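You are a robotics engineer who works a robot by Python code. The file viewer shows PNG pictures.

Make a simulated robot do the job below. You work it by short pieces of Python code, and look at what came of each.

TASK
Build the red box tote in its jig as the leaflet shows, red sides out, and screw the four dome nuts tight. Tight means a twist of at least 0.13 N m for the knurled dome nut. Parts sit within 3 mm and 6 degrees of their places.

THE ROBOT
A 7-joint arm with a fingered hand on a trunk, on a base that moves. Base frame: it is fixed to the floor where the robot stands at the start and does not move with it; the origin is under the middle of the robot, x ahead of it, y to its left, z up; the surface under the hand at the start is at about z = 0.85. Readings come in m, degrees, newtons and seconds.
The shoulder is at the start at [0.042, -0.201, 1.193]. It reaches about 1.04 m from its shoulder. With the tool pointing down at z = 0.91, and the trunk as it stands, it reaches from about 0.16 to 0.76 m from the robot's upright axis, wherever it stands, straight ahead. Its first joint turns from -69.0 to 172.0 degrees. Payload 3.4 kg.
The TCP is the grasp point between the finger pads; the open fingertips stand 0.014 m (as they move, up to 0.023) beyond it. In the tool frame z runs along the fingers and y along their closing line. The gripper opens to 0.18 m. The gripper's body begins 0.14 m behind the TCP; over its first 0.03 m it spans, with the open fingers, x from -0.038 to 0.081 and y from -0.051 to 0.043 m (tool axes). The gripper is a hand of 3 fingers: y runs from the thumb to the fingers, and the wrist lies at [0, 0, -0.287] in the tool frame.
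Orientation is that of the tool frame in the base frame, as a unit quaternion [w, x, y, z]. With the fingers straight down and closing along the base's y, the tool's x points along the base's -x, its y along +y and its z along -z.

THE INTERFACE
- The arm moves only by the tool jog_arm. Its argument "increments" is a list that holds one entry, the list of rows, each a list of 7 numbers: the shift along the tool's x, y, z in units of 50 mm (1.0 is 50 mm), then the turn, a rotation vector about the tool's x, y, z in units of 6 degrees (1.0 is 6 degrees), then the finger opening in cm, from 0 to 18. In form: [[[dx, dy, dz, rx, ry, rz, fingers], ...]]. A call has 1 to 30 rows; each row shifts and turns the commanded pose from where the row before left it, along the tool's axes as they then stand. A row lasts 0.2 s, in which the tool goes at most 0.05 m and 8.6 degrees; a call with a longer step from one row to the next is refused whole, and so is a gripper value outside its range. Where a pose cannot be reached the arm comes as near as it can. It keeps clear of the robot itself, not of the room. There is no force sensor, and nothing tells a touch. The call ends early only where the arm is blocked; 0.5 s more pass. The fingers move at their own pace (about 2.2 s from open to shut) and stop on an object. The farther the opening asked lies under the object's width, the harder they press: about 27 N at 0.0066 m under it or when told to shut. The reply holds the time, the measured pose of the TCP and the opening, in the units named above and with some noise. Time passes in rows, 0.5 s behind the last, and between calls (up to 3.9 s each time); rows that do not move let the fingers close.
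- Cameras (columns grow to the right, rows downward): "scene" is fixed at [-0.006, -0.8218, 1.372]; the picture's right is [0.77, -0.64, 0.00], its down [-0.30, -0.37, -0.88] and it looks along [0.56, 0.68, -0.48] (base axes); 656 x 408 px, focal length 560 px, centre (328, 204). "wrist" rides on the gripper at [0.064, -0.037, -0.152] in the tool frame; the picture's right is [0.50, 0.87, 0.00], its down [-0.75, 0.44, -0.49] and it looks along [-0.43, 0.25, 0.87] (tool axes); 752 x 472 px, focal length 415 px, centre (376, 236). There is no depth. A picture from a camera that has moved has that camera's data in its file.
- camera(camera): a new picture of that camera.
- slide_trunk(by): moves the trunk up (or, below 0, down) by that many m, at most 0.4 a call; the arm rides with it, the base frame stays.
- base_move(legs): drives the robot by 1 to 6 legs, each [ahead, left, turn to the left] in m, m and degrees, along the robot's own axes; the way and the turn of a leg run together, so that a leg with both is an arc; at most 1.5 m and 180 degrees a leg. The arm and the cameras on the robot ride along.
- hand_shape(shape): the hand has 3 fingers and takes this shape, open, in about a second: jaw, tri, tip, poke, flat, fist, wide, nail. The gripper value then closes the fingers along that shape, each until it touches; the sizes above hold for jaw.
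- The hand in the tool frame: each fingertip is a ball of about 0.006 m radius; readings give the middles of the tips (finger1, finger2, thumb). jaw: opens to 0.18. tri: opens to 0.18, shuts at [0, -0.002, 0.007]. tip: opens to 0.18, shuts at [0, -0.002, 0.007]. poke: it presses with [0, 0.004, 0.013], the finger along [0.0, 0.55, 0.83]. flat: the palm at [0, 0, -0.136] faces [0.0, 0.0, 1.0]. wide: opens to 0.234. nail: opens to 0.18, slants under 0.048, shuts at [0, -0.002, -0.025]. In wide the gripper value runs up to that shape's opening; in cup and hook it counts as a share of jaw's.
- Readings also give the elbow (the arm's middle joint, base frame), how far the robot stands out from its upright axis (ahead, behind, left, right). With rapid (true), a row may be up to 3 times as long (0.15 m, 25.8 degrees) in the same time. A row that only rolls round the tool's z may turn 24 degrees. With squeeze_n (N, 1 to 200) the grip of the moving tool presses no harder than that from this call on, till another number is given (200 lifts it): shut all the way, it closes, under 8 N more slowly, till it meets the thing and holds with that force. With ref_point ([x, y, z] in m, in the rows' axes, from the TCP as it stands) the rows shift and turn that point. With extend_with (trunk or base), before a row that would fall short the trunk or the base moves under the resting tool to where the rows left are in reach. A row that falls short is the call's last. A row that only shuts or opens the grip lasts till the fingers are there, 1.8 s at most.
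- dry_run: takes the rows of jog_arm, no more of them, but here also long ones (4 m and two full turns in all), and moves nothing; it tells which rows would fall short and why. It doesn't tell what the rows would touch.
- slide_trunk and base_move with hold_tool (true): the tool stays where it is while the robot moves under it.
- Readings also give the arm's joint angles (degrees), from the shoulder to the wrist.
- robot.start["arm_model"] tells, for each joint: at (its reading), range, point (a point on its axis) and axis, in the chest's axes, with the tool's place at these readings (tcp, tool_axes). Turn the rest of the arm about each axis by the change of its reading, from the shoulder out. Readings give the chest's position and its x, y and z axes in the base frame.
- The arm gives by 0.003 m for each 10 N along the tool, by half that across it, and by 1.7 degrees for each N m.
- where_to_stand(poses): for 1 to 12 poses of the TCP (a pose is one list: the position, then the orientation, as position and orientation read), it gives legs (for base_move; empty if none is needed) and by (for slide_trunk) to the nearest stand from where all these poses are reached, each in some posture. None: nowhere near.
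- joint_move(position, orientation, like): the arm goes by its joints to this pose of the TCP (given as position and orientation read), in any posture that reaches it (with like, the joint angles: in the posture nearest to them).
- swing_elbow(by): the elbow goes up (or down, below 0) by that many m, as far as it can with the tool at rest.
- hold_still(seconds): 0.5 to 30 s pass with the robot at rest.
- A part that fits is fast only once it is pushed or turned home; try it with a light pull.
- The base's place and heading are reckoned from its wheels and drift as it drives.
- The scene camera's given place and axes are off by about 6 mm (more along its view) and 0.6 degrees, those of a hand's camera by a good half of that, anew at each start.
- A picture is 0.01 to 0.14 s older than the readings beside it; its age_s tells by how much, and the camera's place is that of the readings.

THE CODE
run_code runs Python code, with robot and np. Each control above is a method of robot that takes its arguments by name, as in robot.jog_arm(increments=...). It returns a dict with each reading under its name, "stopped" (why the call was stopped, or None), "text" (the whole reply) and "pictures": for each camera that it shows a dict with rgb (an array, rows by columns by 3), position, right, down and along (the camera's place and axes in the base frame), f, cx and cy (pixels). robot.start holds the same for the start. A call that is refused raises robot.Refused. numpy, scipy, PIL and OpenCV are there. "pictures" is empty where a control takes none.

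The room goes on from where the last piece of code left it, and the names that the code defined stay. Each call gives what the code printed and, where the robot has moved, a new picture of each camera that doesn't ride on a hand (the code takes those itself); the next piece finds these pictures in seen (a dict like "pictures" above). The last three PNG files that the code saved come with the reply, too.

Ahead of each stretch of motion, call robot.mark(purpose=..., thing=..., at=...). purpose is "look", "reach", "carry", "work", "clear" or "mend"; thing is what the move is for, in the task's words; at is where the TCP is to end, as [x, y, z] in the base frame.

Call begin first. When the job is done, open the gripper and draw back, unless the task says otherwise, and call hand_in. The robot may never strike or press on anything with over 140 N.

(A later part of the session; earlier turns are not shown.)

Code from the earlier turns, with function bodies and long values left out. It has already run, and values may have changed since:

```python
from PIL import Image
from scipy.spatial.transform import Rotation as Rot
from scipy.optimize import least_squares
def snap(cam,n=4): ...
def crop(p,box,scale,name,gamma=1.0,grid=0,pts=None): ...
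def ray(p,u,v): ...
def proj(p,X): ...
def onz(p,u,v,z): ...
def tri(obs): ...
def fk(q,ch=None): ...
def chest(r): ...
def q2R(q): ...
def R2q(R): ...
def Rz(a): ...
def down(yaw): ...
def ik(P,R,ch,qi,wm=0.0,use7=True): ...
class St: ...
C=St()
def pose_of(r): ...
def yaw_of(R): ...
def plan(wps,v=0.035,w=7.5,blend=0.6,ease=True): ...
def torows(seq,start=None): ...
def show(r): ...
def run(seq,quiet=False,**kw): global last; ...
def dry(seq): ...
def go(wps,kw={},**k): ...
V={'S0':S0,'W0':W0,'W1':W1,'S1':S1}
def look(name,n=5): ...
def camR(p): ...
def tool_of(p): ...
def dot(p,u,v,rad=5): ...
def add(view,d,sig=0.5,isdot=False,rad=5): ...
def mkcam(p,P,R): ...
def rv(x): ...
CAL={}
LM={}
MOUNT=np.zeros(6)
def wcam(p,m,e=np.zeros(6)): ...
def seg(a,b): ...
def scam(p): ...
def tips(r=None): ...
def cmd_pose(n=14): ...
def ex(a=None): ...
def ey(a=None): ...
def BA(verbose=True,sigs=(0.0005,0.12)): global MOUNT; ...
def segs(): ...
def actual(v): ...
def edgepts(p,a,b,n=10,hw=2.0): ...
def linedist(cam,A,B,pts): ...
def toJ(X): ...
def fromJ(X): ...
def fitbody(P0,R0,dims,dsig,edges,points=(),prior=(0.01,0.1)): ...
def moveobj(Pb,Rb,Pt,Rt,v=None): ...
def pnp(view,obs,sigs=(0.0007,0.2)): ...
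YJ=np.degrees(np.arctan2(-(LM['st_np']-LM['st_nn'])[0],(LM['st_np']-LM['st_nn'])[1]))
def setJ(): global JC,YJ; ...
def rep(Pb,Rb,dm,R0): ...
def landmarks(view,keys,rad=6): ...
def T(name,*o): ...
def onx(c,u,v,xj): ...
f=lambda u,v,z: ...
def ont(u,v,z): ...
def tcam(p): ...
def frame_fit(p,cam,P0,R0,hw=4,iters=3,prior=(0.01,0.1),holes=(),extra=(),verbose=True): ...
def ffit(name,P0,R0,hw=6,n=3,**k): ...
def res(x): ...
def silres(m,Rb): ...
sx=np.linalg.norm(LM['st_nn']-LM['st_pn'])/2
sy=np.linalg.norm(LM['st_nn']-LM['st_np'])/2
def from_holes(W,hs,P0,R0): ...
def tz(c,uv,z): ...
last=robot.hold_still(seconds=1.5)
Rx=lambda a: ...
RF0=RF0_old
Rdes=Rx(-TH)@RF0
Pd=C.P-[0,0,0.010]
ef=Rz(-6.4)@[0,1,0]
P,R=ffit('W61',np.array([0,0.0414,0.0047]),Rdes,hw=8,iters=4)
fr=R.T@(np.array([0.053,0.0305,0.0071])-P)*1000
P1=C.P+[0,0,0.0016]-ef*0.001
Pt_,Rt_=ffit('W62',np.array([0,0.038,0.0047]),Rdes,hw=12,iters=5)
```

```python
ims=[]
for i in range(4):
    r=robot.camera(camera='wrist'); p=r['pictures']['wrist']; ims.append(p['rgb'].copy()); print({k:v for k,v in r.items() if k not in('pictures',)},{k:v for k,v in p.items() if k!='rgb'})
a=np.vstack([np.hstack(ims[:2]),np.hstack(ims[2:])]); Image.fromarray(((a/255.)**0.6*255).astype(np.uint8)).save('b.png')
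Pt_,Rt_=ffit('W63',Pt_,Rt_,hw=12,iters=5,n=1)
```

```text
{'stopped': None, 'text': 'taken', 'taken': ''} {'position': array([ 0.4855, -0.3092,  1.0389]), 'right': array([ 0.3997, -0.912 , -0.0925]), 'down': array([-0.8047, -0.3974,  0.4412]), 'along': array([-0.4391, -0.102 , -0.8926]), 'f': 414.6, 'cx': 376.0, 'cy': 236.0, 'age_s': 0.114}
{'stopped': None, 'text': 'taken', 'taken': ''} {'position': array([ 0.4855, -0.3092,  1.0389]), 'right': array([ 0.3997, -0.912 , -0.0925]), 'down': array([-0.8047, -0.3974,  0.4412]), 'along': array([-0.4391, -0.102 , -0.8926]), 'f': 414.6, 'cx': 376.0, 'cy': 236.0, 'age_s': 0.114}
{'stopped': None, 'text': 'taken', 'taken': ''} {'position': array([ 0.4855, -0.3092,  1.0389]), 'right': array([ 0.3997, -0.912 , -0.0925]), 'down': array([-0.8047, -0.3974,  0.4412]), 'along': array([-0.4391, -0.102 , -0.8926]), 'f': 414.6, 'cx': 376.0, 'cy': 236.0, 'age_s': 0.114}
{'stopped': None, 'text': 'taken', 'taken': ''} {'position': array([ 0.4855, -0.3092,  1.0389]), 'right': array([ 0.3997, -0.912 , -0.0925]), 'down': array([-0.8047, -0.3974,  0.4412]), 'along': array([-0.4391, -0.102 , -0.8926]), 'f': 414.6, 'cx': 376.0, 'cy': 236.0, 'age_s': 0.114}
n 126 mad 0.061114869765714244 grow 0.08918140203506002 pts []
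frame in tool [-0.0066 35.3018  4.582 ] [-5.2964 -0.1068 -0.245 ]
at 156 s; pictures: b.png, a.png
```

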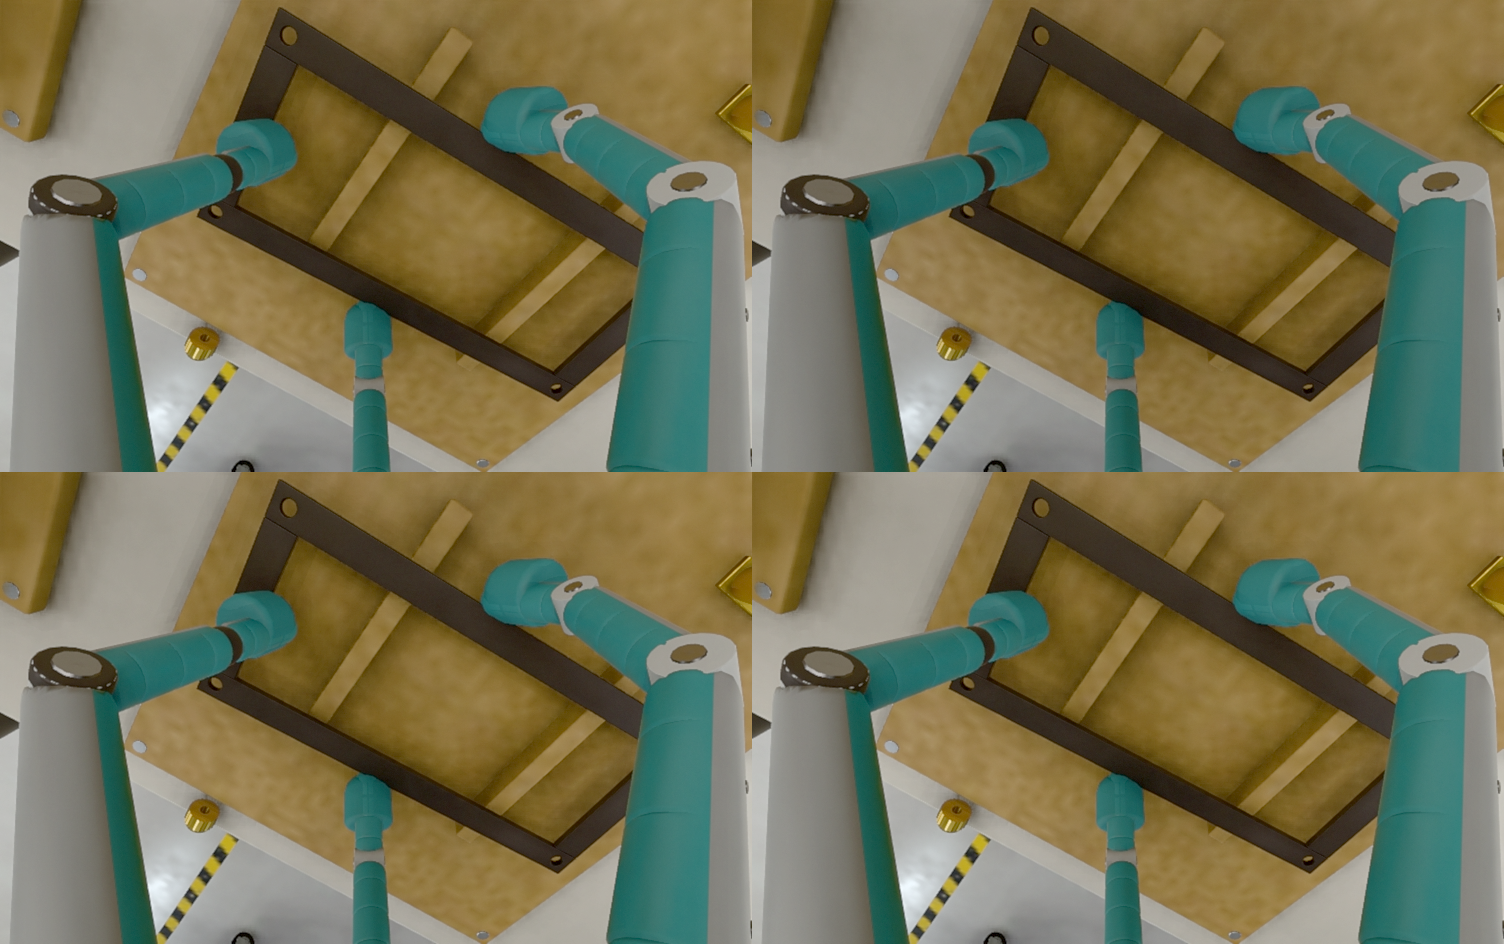

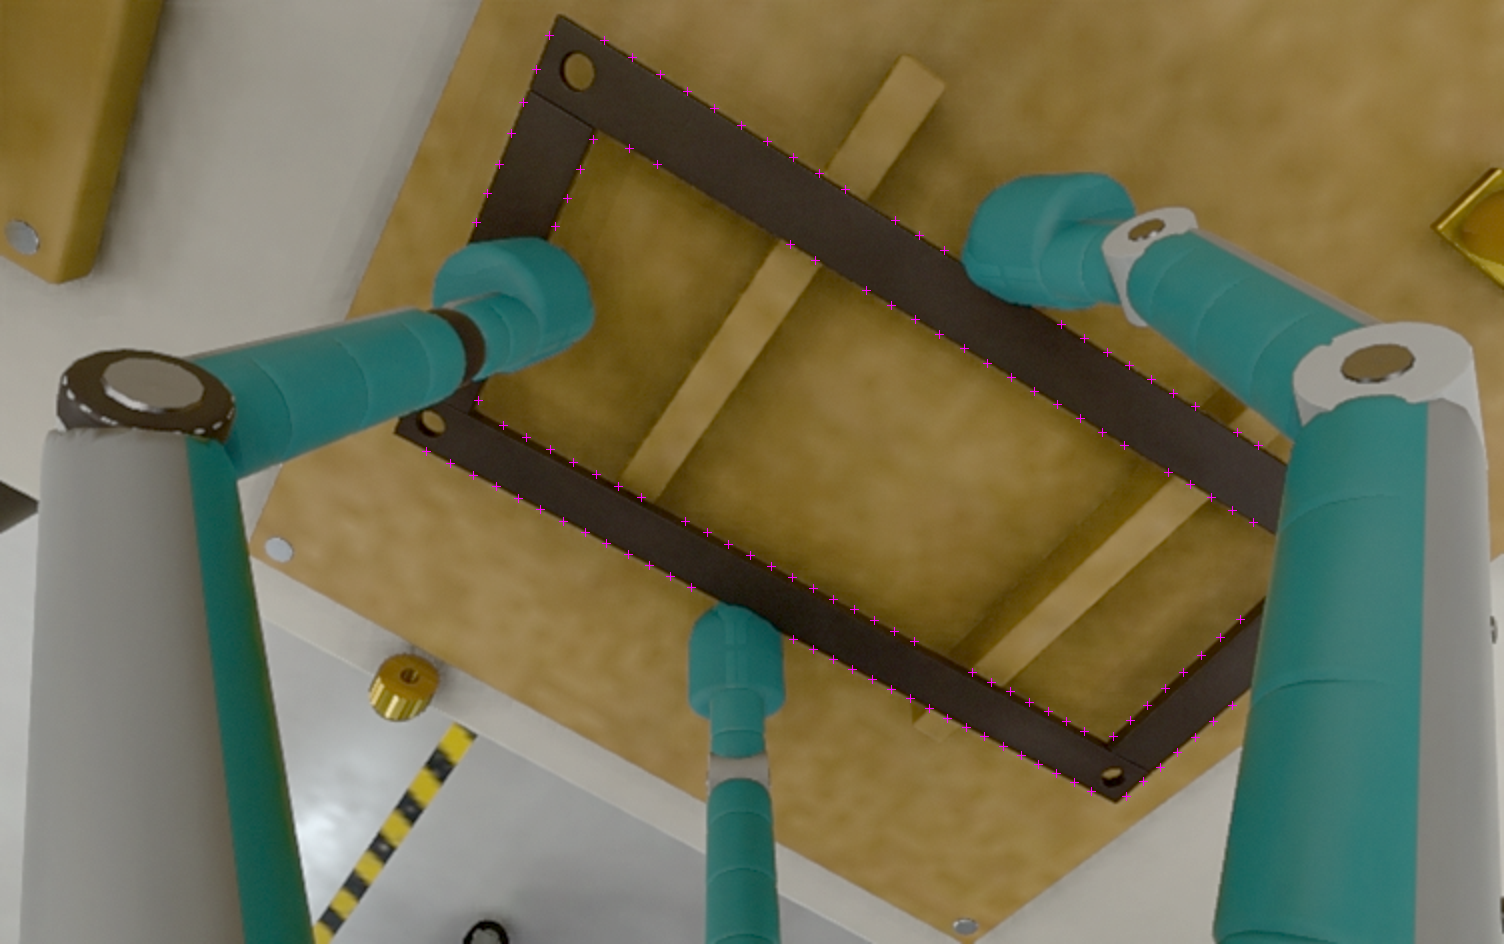

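```python
for i in range(2):
    last=robot.hold_still(seconds=0.5); print(last['clock'],last['finger_gap'],last['fingertips'])
    Pt_,Rt_=ffit('W64',Pt_,Rt_,hw=10,iters=4,n=1)
    for t in last['fingertips']: print(Rt_.T@(np.array(t)-Pt_)*1000)
```

```text
156.3 0.0955 [[0.0529, 0.0279, 0.0081], [-0.0527, 0.028, 0.0081], [-0.0002, -0.0489, 0.007]]
n 119 mad 0.05995498523022104 grow 0.08594421053394474 pts []
frame in tool [-0.2066 39.021   4.8704] [-6.1512 -0.0657  0.417 ]
[53.0262 11.7852 -1.9379]
[-52.5702  10.9253  -2.1106]
[-0.6358 87.6407  7.3032]
156.8 0.0951 [[0.0515, 0.0285, 0.0072], [-0.0511, 0.0273, 0.0067], [-0.0002, -0.0489, 0.007]]
n 123 mad 0.05678272980346245 grow 0.09728619260591298 pts []
frame in tool [-0.0623 38.9714  4.8154] [-6.2105 -0.0756  0.2196]
[51.5237 10.8614 -1.1592]
[-51.0807  11.6151  -0.6888]
[-0.4777 87.5909  7.3338]
at 157 s; pictures: scene, a.png
```

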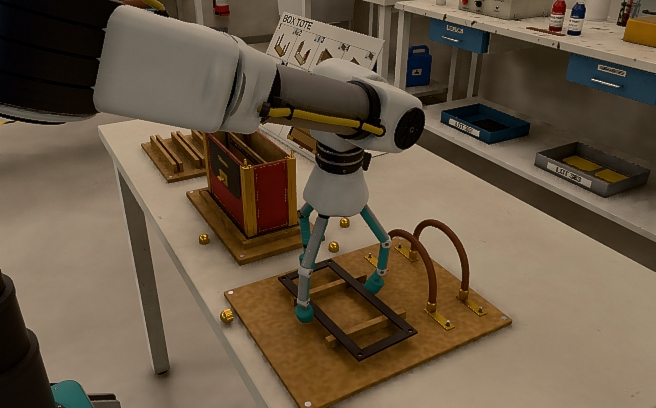

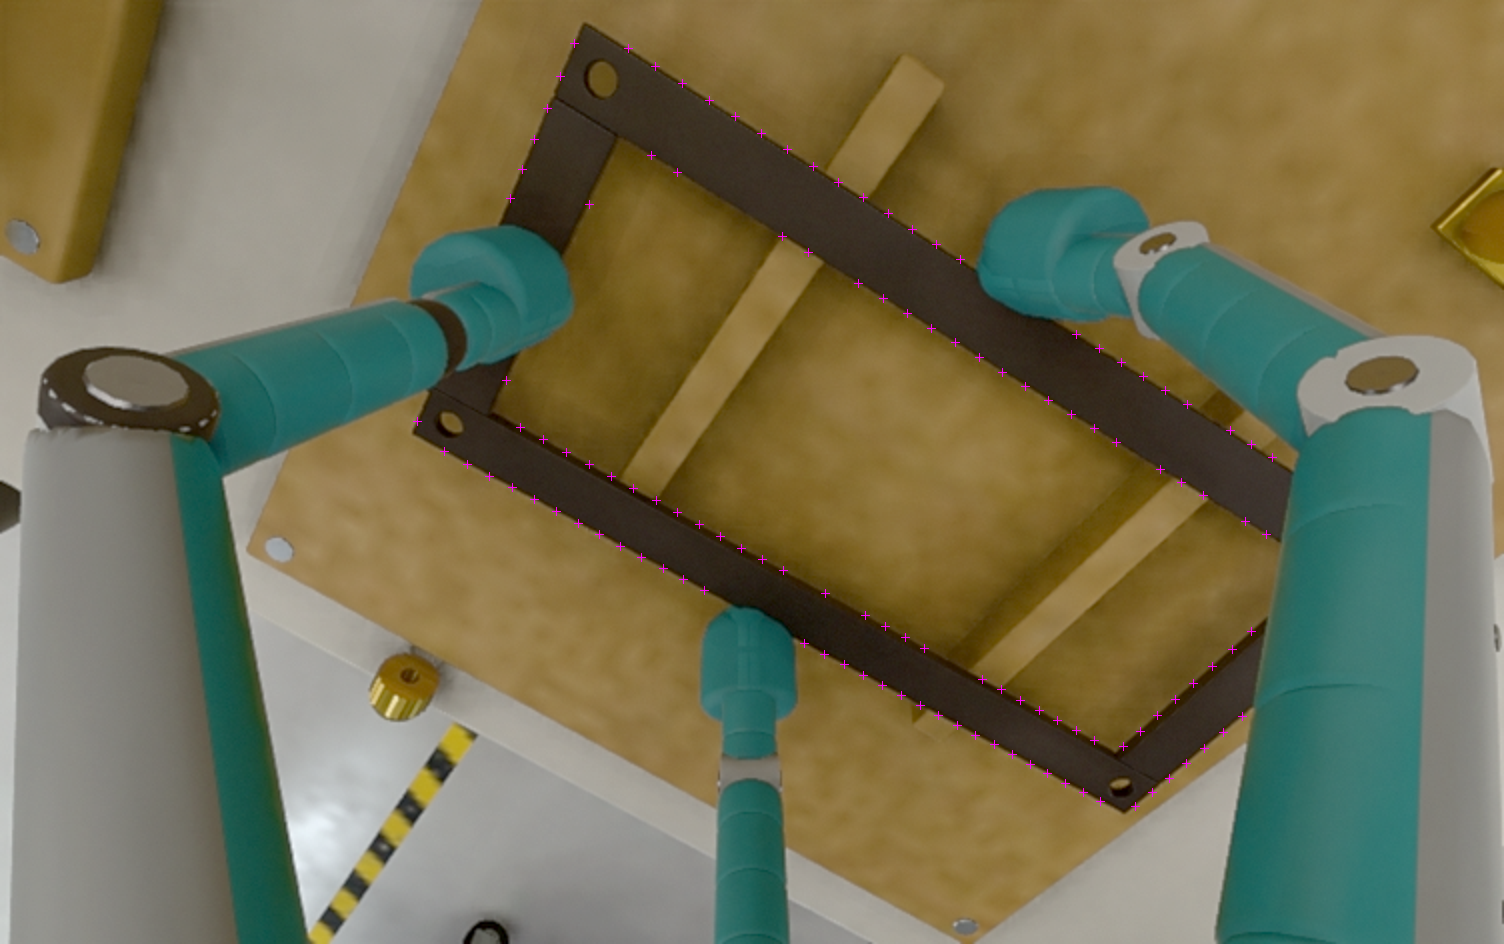

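```python
run([(C.P,C.R,g) for g in (7.9,7.2,7.2)])
Pt_,Rt_=ffit('W65',Pt_,Rt_,hw=10,iters=4,n=1); print(last['fingertips'])
tf=[Rt_.T@(np.array(t)-Pt_)*1000 for t in last['fingertips']]; print(tf)
if tf[2][1]<82 and tf[0][1]>4 and all(-3<t[2]<0 for t in tf[:2]):
    robot.mark(purpose='carry',thing='top frame',at=fromJ([0,0.036,1.005]).tolist())
    Hh=np.array([0,0.0265,0.0071]); R1=C.R@Rx(-9); P1=C.P+C.R@Hh-R1@Hh+[0,0,0.012]
    go([(P1,R1,None,0.002)],w=1.3,blend=0.4)
    try:
        Pt_,Rt_=ffit('W66',np.array([0,0.0375,0.006]),Rx(3)@RF0,hw=14,iters=5,n=1)
        print([Rt_.T@(np.array(t)-Pt_)*1000 for t in last['fingertips']])
    except Exception as e: print(e)
    print(last['fingertips'])
```

```text
t 167.2 P [ 0.4197 -0.3219  0.8847] err mm [ 2.  -0.3 -0.1] rot err [-0.02 -0.12  0.19] yaw 173.7 gap 0.096 q [53.9, 87.4, -74.3, 92.2, -86.5, 67.9, -80.8] stopped None
n 114 mad 0.04984611235986709 grow 0.08806273839825367 pts []
frame in tool [-0.0275 40.822   4.9008] [-6.0207 -0.1218  0.0422]
[[0.0512, 0.0295, 0.0078], [-0.0504, 0.0306, 0.0083], [-0.0002, -0.0489, 0.007]]
[array([51.2239, 11.5956, -1.585 ]), array([-50.3739,  10.4907,  -2.4172]), array([-0.2441, 89.4472,  7.3227])]
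at 167 s; pictures: scene, a.png
```

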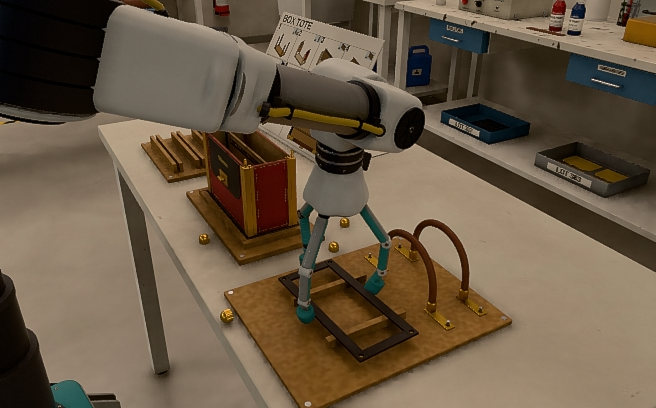

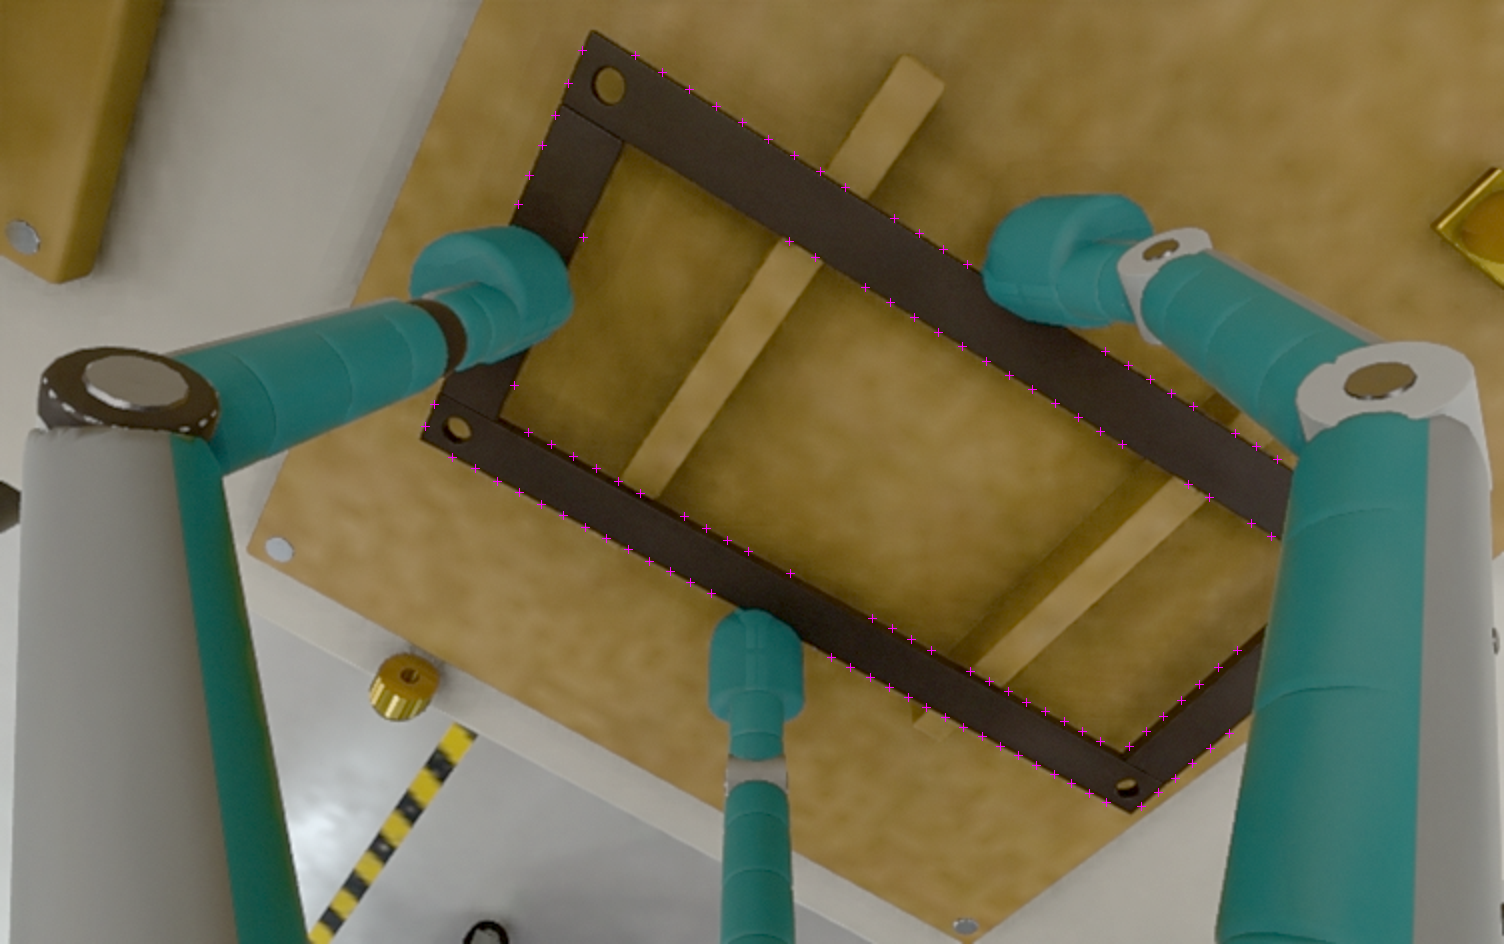

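```python
print(last['text'])
robot.mark(purpose='carry',thing='top frame',at=fromJ([0,0.040,1.008]).tolist())
go([(C.P+[0,0,0.003],None,None,0.0015),(C.P+[0,0,0.010],None,None,0.004)],blend=0.4)
Pt_,Rt_=ffit('W66',Pt_,Rt_,hw=12,iters=5,n=1); print(last['fingertips'])
print([Rt_.T@(np.array(t)-Pt_)*1000 for t in last['fingertips']])
```

```text
clock: 167.2
position: [0.4197, -0.3219, 0.8847]
orientation: [-0.053, 0.997, -0.055, 0.004]
finger_gap: 0.096
shape: jaw
fingertips: [[0.0512, 0.0295, 0.0078], [-0.0504, 0.0306, 0.0083], [-0.0002, -0.0489, 0.007]]
joint angles: [53.9, 87.4, -74.3, 92.2, -86.5, 67.9, -80.8]
elbow: [0.081, -0.4109, 1.2971]
joints allow a turn about the tool's z of: [250.0, -90.0]
trunk travel left (down, up): [-0.424, 0.119]
robot x, y, heading: [0.0182, 0.1757, -0.1]
stands out: [0.49, 0.272, 0.264, 0.666]
chest position: [0.0244, 0.1675, 1.317]
chest axes: [[0.9999, -0.0027, -0.0105], [0.0028, 1.0, 0.0065], [0.0105, -0.0065, 0.9999]]
t 168.7 P [ 0.4188 -0.3207  0.8942] err mm [ 1.1  0.9 -0.6] rot err [-0.02 -0.12  0.19] yaw 173.7 gap 0.096 q [54.3, 87.9, -73.7, 92.9, -86.3, 68.9, -80.7] stopped None
n 127 mad 0.05819739784481158 grow 0.07613427408527261 pts []
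frame in tool [-0.0757 40.6989  4.9554] [-5.9793 -0.1314  0.1117]
[[0.0512, 0.0295, 0.0078], [-0.0513, 0.0291, 0.0074], [-0.0002, -0.0489, 0.007]]
[array([51.2586, 11.5279, -1.54  ]), array([-51.2427,  11.6969,  -1.3455]), array([-0.3049, 89.324 ,  7.2994])]
at 169 s; pictures: scene, a.png
```

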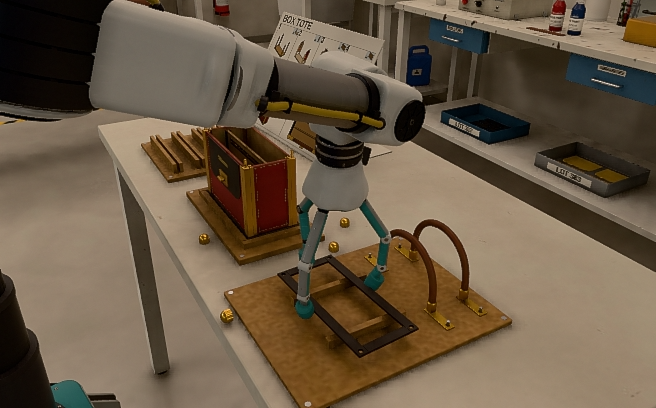

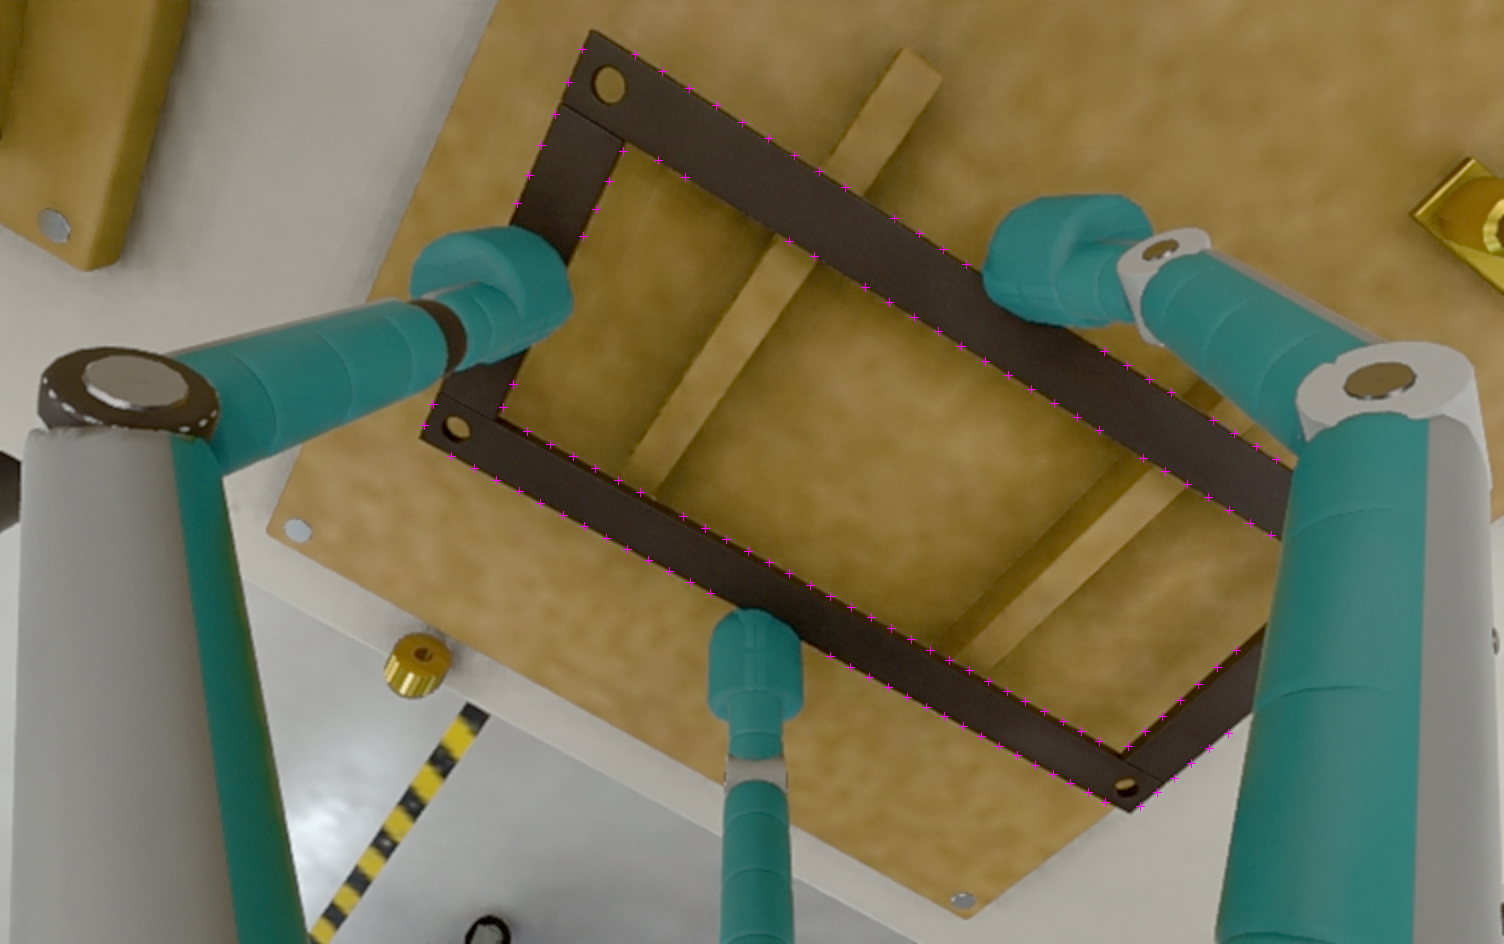

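```python
Rg=Rz(YJ)@Rt_.T; Pg=fromJ([0,0,1.0108+0.003+0.008])-Rg@Pt_
print(Pg,toJ(C.P))
Pm=np.r_[C.P[:2]+0.25*(Pg[:2]-C.P[:2]),1.046]
seq=plan([(C.P+[0,0,0.05],None,None,0.018),(Pm,None,None,0.028),(np.r_[Pg[:2],1.046],Rg,None,0.03),(Pg,None,None,0.008)],blend=0.9)
for P_,R_,g_ in seq: 
    e=toJ(P_+R_@(Pt_+Rt_@[0,0.103,-0.003])); print(np.round(e*1000),end=' ')
dry(seq); run(seq)
Pt_,Rt_=ffit('W67',Pt_,Rt_,hw=4,iters=3,n=4); print(last['fingertips'])
W=V['W67']; c=wcam(W,MOUNT)
crop(W,(0,0,752,472),2,'b.png',0.6,0,[proj(c,LM[k]) for k in LM if k[:2] in('st','ji','ra') and (LM[k]-c['position'])@c['along']>0.05])
```

```text
[0.4796 0.0041 1.031 ] [-0.0039 -0.2916  0.8948]
[  -8. -229.  891.] [  -8. -228.  904.] [  -8. -227.  921.] [  -8. -220.  939.] [  -7. -206.  959.] [  -7. -190.  980.] [  -7. -173. 1001.] [  -7. -154. 1019.] [  -6. -131. 1030.] [  -6. -105. 1033.] [  -5.  -76. 1034.] [  -4.  -47. 1034.] [  -3.  -18. 1034.] [  -3.   11. 1034.] [  -2.   39. 1034.] [  -1.   67. 1034.] [  -0.   89. 1032.] [  -0.  100. 1027.] [  -0.  103. 1022.] [   0.  103. 1019.] 20 rows: every row is in reach
fingertips at the last pose, as now bent (base frame): [[0.525, -0.032, 1.02], [0.425, -0.015, 1.02], [0.488, 0.053, 1.029]]
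t 173.0 P [0.4785 0.0028 1.0301] err mm [-1.1 -1.3 -0.9] rot err [ 0.11 -0.18  0.43] yaw 170.5 gap 0.0959 q [74.8, 54.3, -70.0, 109.1, -94.0, 94.3, -27.5] stopped None
n 95 mad 0.08184317198293743 grow 0.05816594794423739 pts []
frame in tool [-0.1213 40.7325  4.9629] [-5.8825  0.0428  0.1156]
[[0.0512, 0.0295, 0.0078], [-0.0513, 0.0291, 0.0074], [-0.0002, -0.0489, 0.007]]
at 173 s; pictures: scene, a.png, b.png
```

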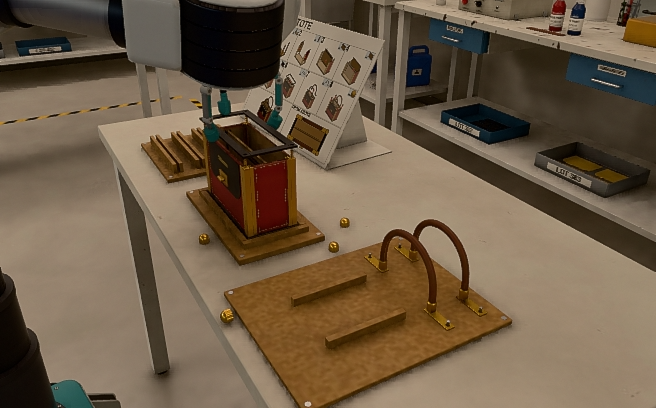

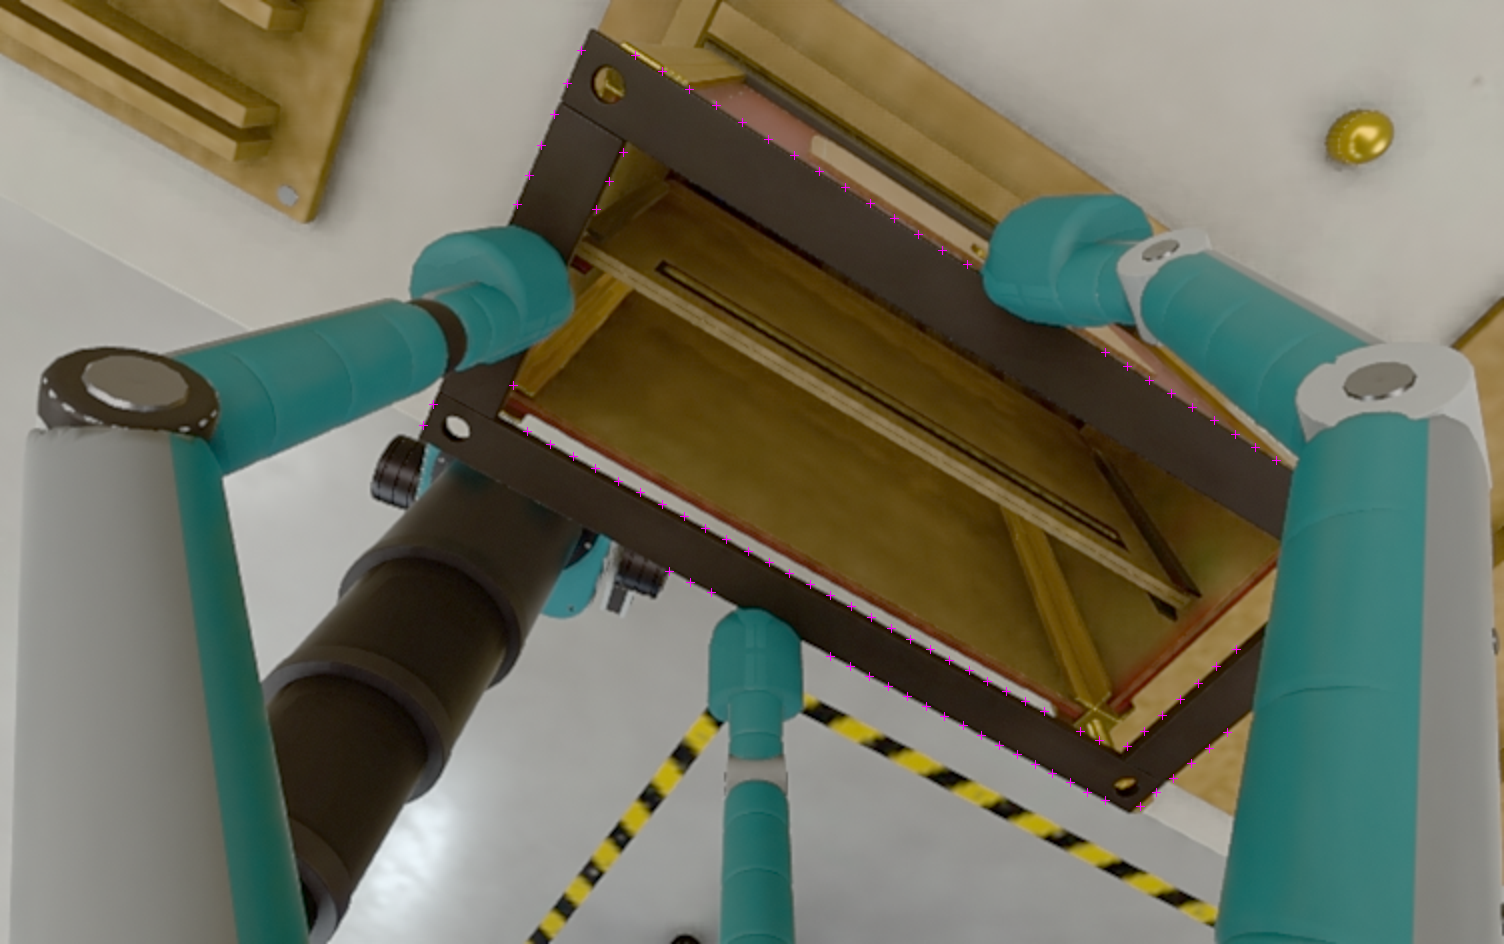

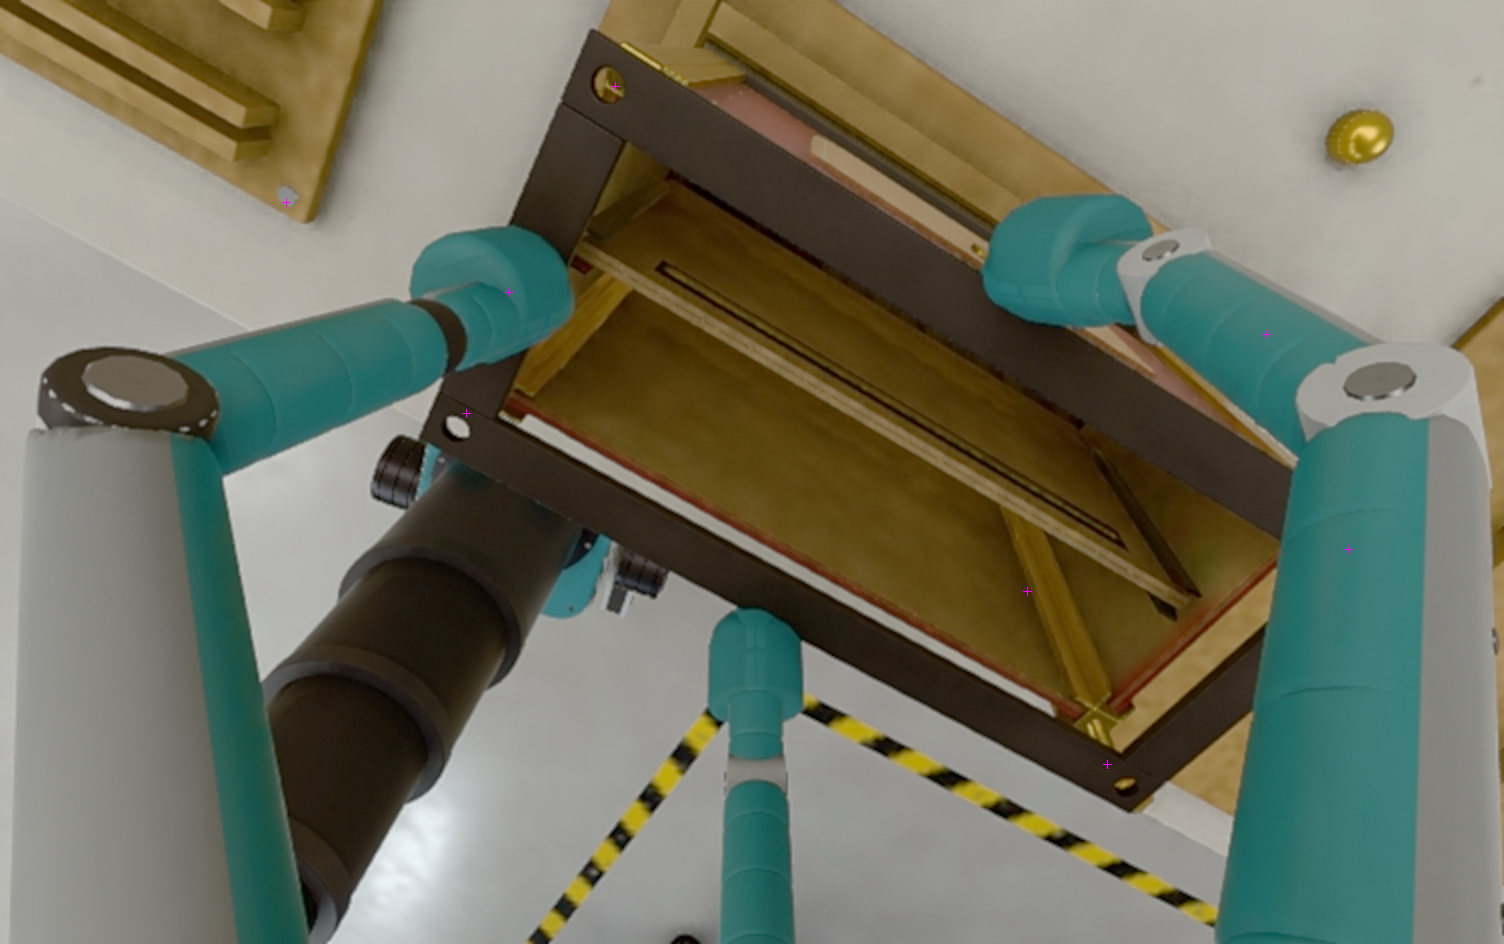

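```python
W=look('W67',8); c=wcam(W,MOUNT)
def ring(cam,P,r,R=np.eye(3),n=16): return [proj(cam,P+R@[r*np.cos(a),r*np.sin(a),0]) for a in np.linspace(0,2*np.pi,n,endpoint=False)]
crop(W,(280,10,390,80),12,'a.png',0.6,10)
crop(W,(510,330,600,415),12,'b.png',0.5,10)
S=snap('scene',6); crop(S,(190,95,320,185),10,'c.png',0.7,10,[proj(CAL['S0'],LM[k]) for k in LM if k[:2]=='st'])
for k in LM:
    if k[:2]=='st': print(k,toJ(LM[k])*1000,proj(c,LM[k]),proj(c,LM[k]-[0,0,0.0138]))
print(landmarks('W67',['rack_nn']),proj(c,LM['rack_nn']))
```

```text
st_nn [ -41.1084  -96.3604 1010.7875] [553.3518 381.7635] [546.4062 363.7826]
st_np [ -41.1084   96.343  1010.767 ] [232.9145 206.5522] [243.7817 196.34  ]
st_pn [  41.0951  -96.36   1010.7729] [674.1791 274.5565] [658.7905 259.983 ]
st_pp [  41.1084   96.3604 1010.7758] [307.3377  42.9318] [315.1284  42.1847]
[('rack_nn', (np.float64(143.65), np.float64(98.07)), 0.25)] [143.1243 100.8892]
at 173 s; pictures: a.png, b.png, c.png
```

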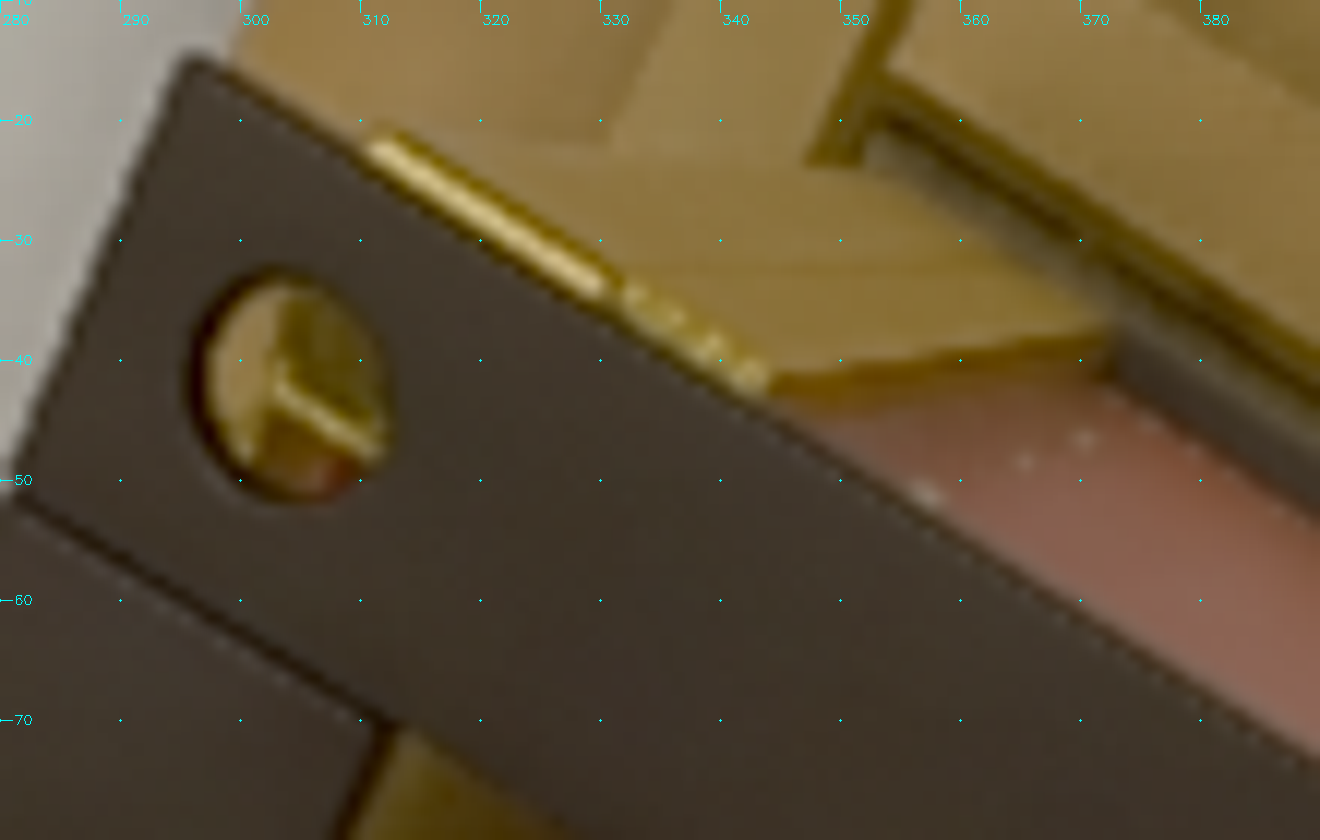

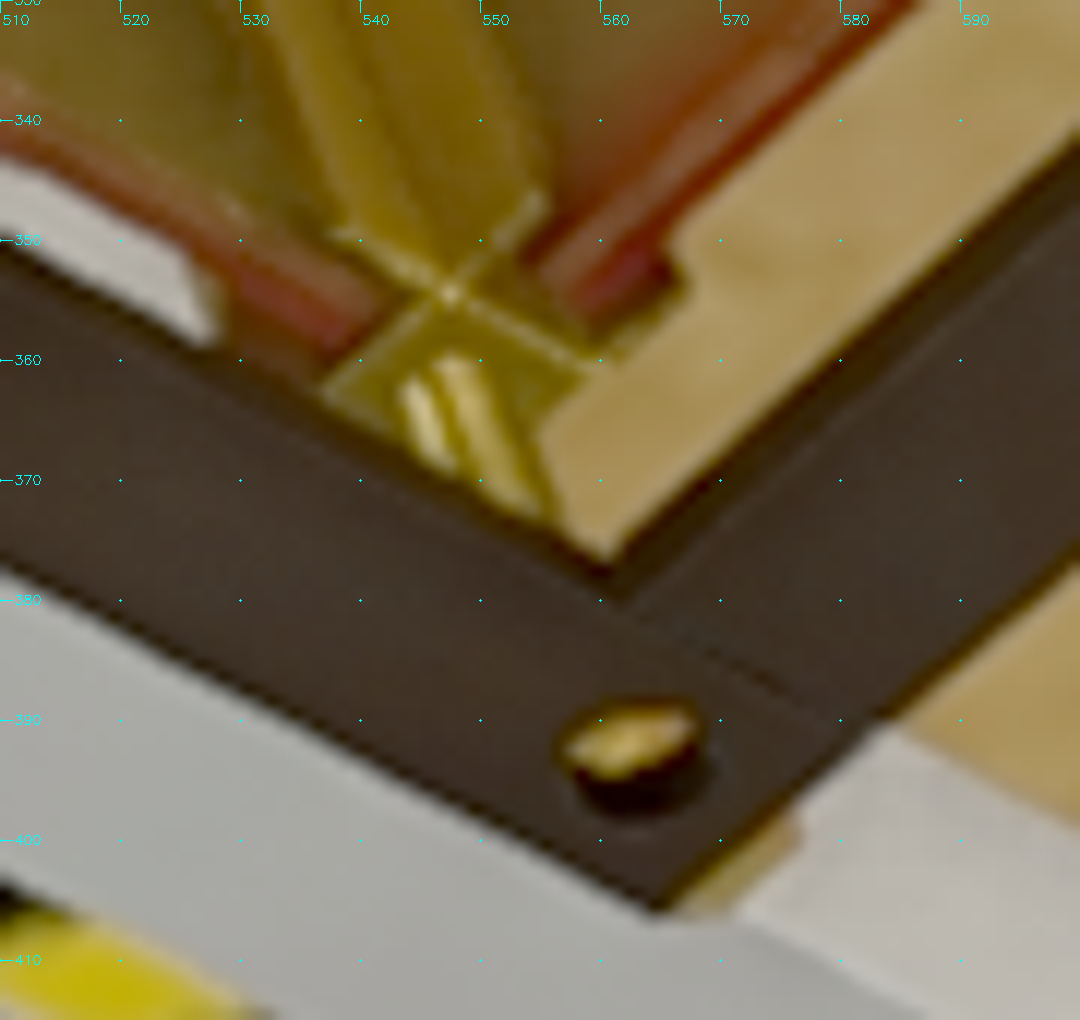

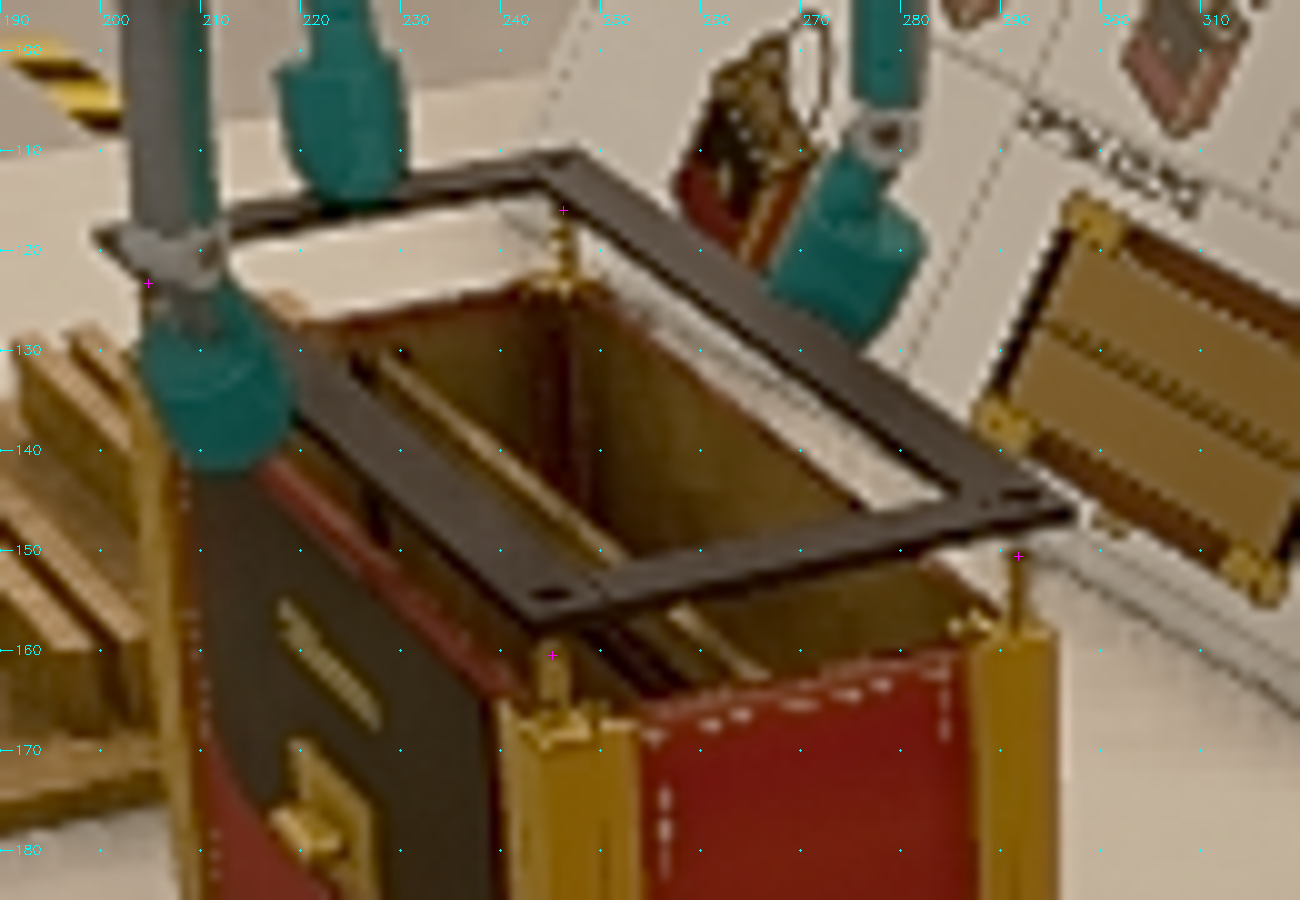

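```python
ZT=0.997
obs=[((1,1,1,1),(310.3,21.6)),((1,1,1,-1),(331,34.6)),((1,1,-1,1),(303.2,42)),((-1,-1,1,1),(547.4,354.5)),((-1,-1,-1,1),(537.2,362.6)),((-1,-1,1,-1),(559.3,360.8))]
def f(x):
    c=wcam(W,MOUNT,x[:6]); o=[x[:3]/0.001,x[3:6]/np.radians(0.25),[(x[7]-ZT)/0.0007]]
    for (i,j,a,b),uv in obs: o.append((proj(c,fromJ([i*sx+a*x[6],j*sy+b*x[6],x[7]]))-uv)/0.5)
    o.append((proj(c,LM['rack_nn'])-np.array([143.65,98.07]))/0.3)
    return np.concatenate(o)
s=least_squares(f,np.r_[np.zeros(6),0.005,ZT],x_scale=0.001); print(s.x[:3]*1000,np.degrees(s.x[3:6]),s.x[6:]*1000,np.round(s.fun,1))
CAL['W67']=wcam(W,MOUNT,s.x[:6]); Pa,Ra=actual('W67')
hs=[([sx,sy,0],(303.9,42.0),0.3),([-sx,-sy,0],(563,393.3),0.3)]
for A,uv,_ in hs: print(proj(tcam(W),Pt_+Rt_@A),uv)
Pw=Pa+Ra@Pt_; Rw=Ra@Rt_
print(toJ(Pw)*1000,np.degrees(Rot.from_matrix(Rz(YJ).T@Rw).as_rotvec()))
for i in(-1,1):
    for j in(-1,1):
        h=Pw+Rw@[i*sx,j*sy,0]; print(i,j,(toJ(h)-[i*sx,j*sy,0])*1000,proj(CAL['S0'],h))
c=CAL['W67']
pts=[proj(c,fromJ([x,y,ZT])) for x in(-sx,0) for y in np.linspace(-0.085,0.085,12)]+[proj(c,fromJ([x,-sy,ZT])) for x in np.linspace(-0.03,0.03,6)]
crop(W,(230,0,660,420),3,'a.png',0.55,0,pts)
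```

```text
[-1.5811  0.1326 -0.1972] [0.0147 0.2281 0.023 ] [  4.4017 997.1842] [-1.6  0.1 -0.2  0.1  0.9  0.1  0.3  2.7  0.9 -1.5 -1.2 -1.2  0.5 -0.2 -1.3 -0.5  1.7  0.4 -0.3 -0.   0.1]
[304.021   42.9785] (303.9, 42.0)
[563.2982 393.8848] (563, 393.3)
[  -0.1757   -1.4289 1020.4952] [ 0.2204 -0.1348  0.3563]
-1 -1 [   0.4248   -1.6817 1020.0282] [245.4842 155.4335]
-1 1 [  -0.7744   -1.6868 1020.7679] [204.1415 118.48  ]
1 -1 [   0.423    -1.1709 1020.2225] [292.1857 145.4166]
1 1 [  -0.7762   -1.176  1020.9623] [245.856  111.1086]
at 173 s; pictures: a.png
```

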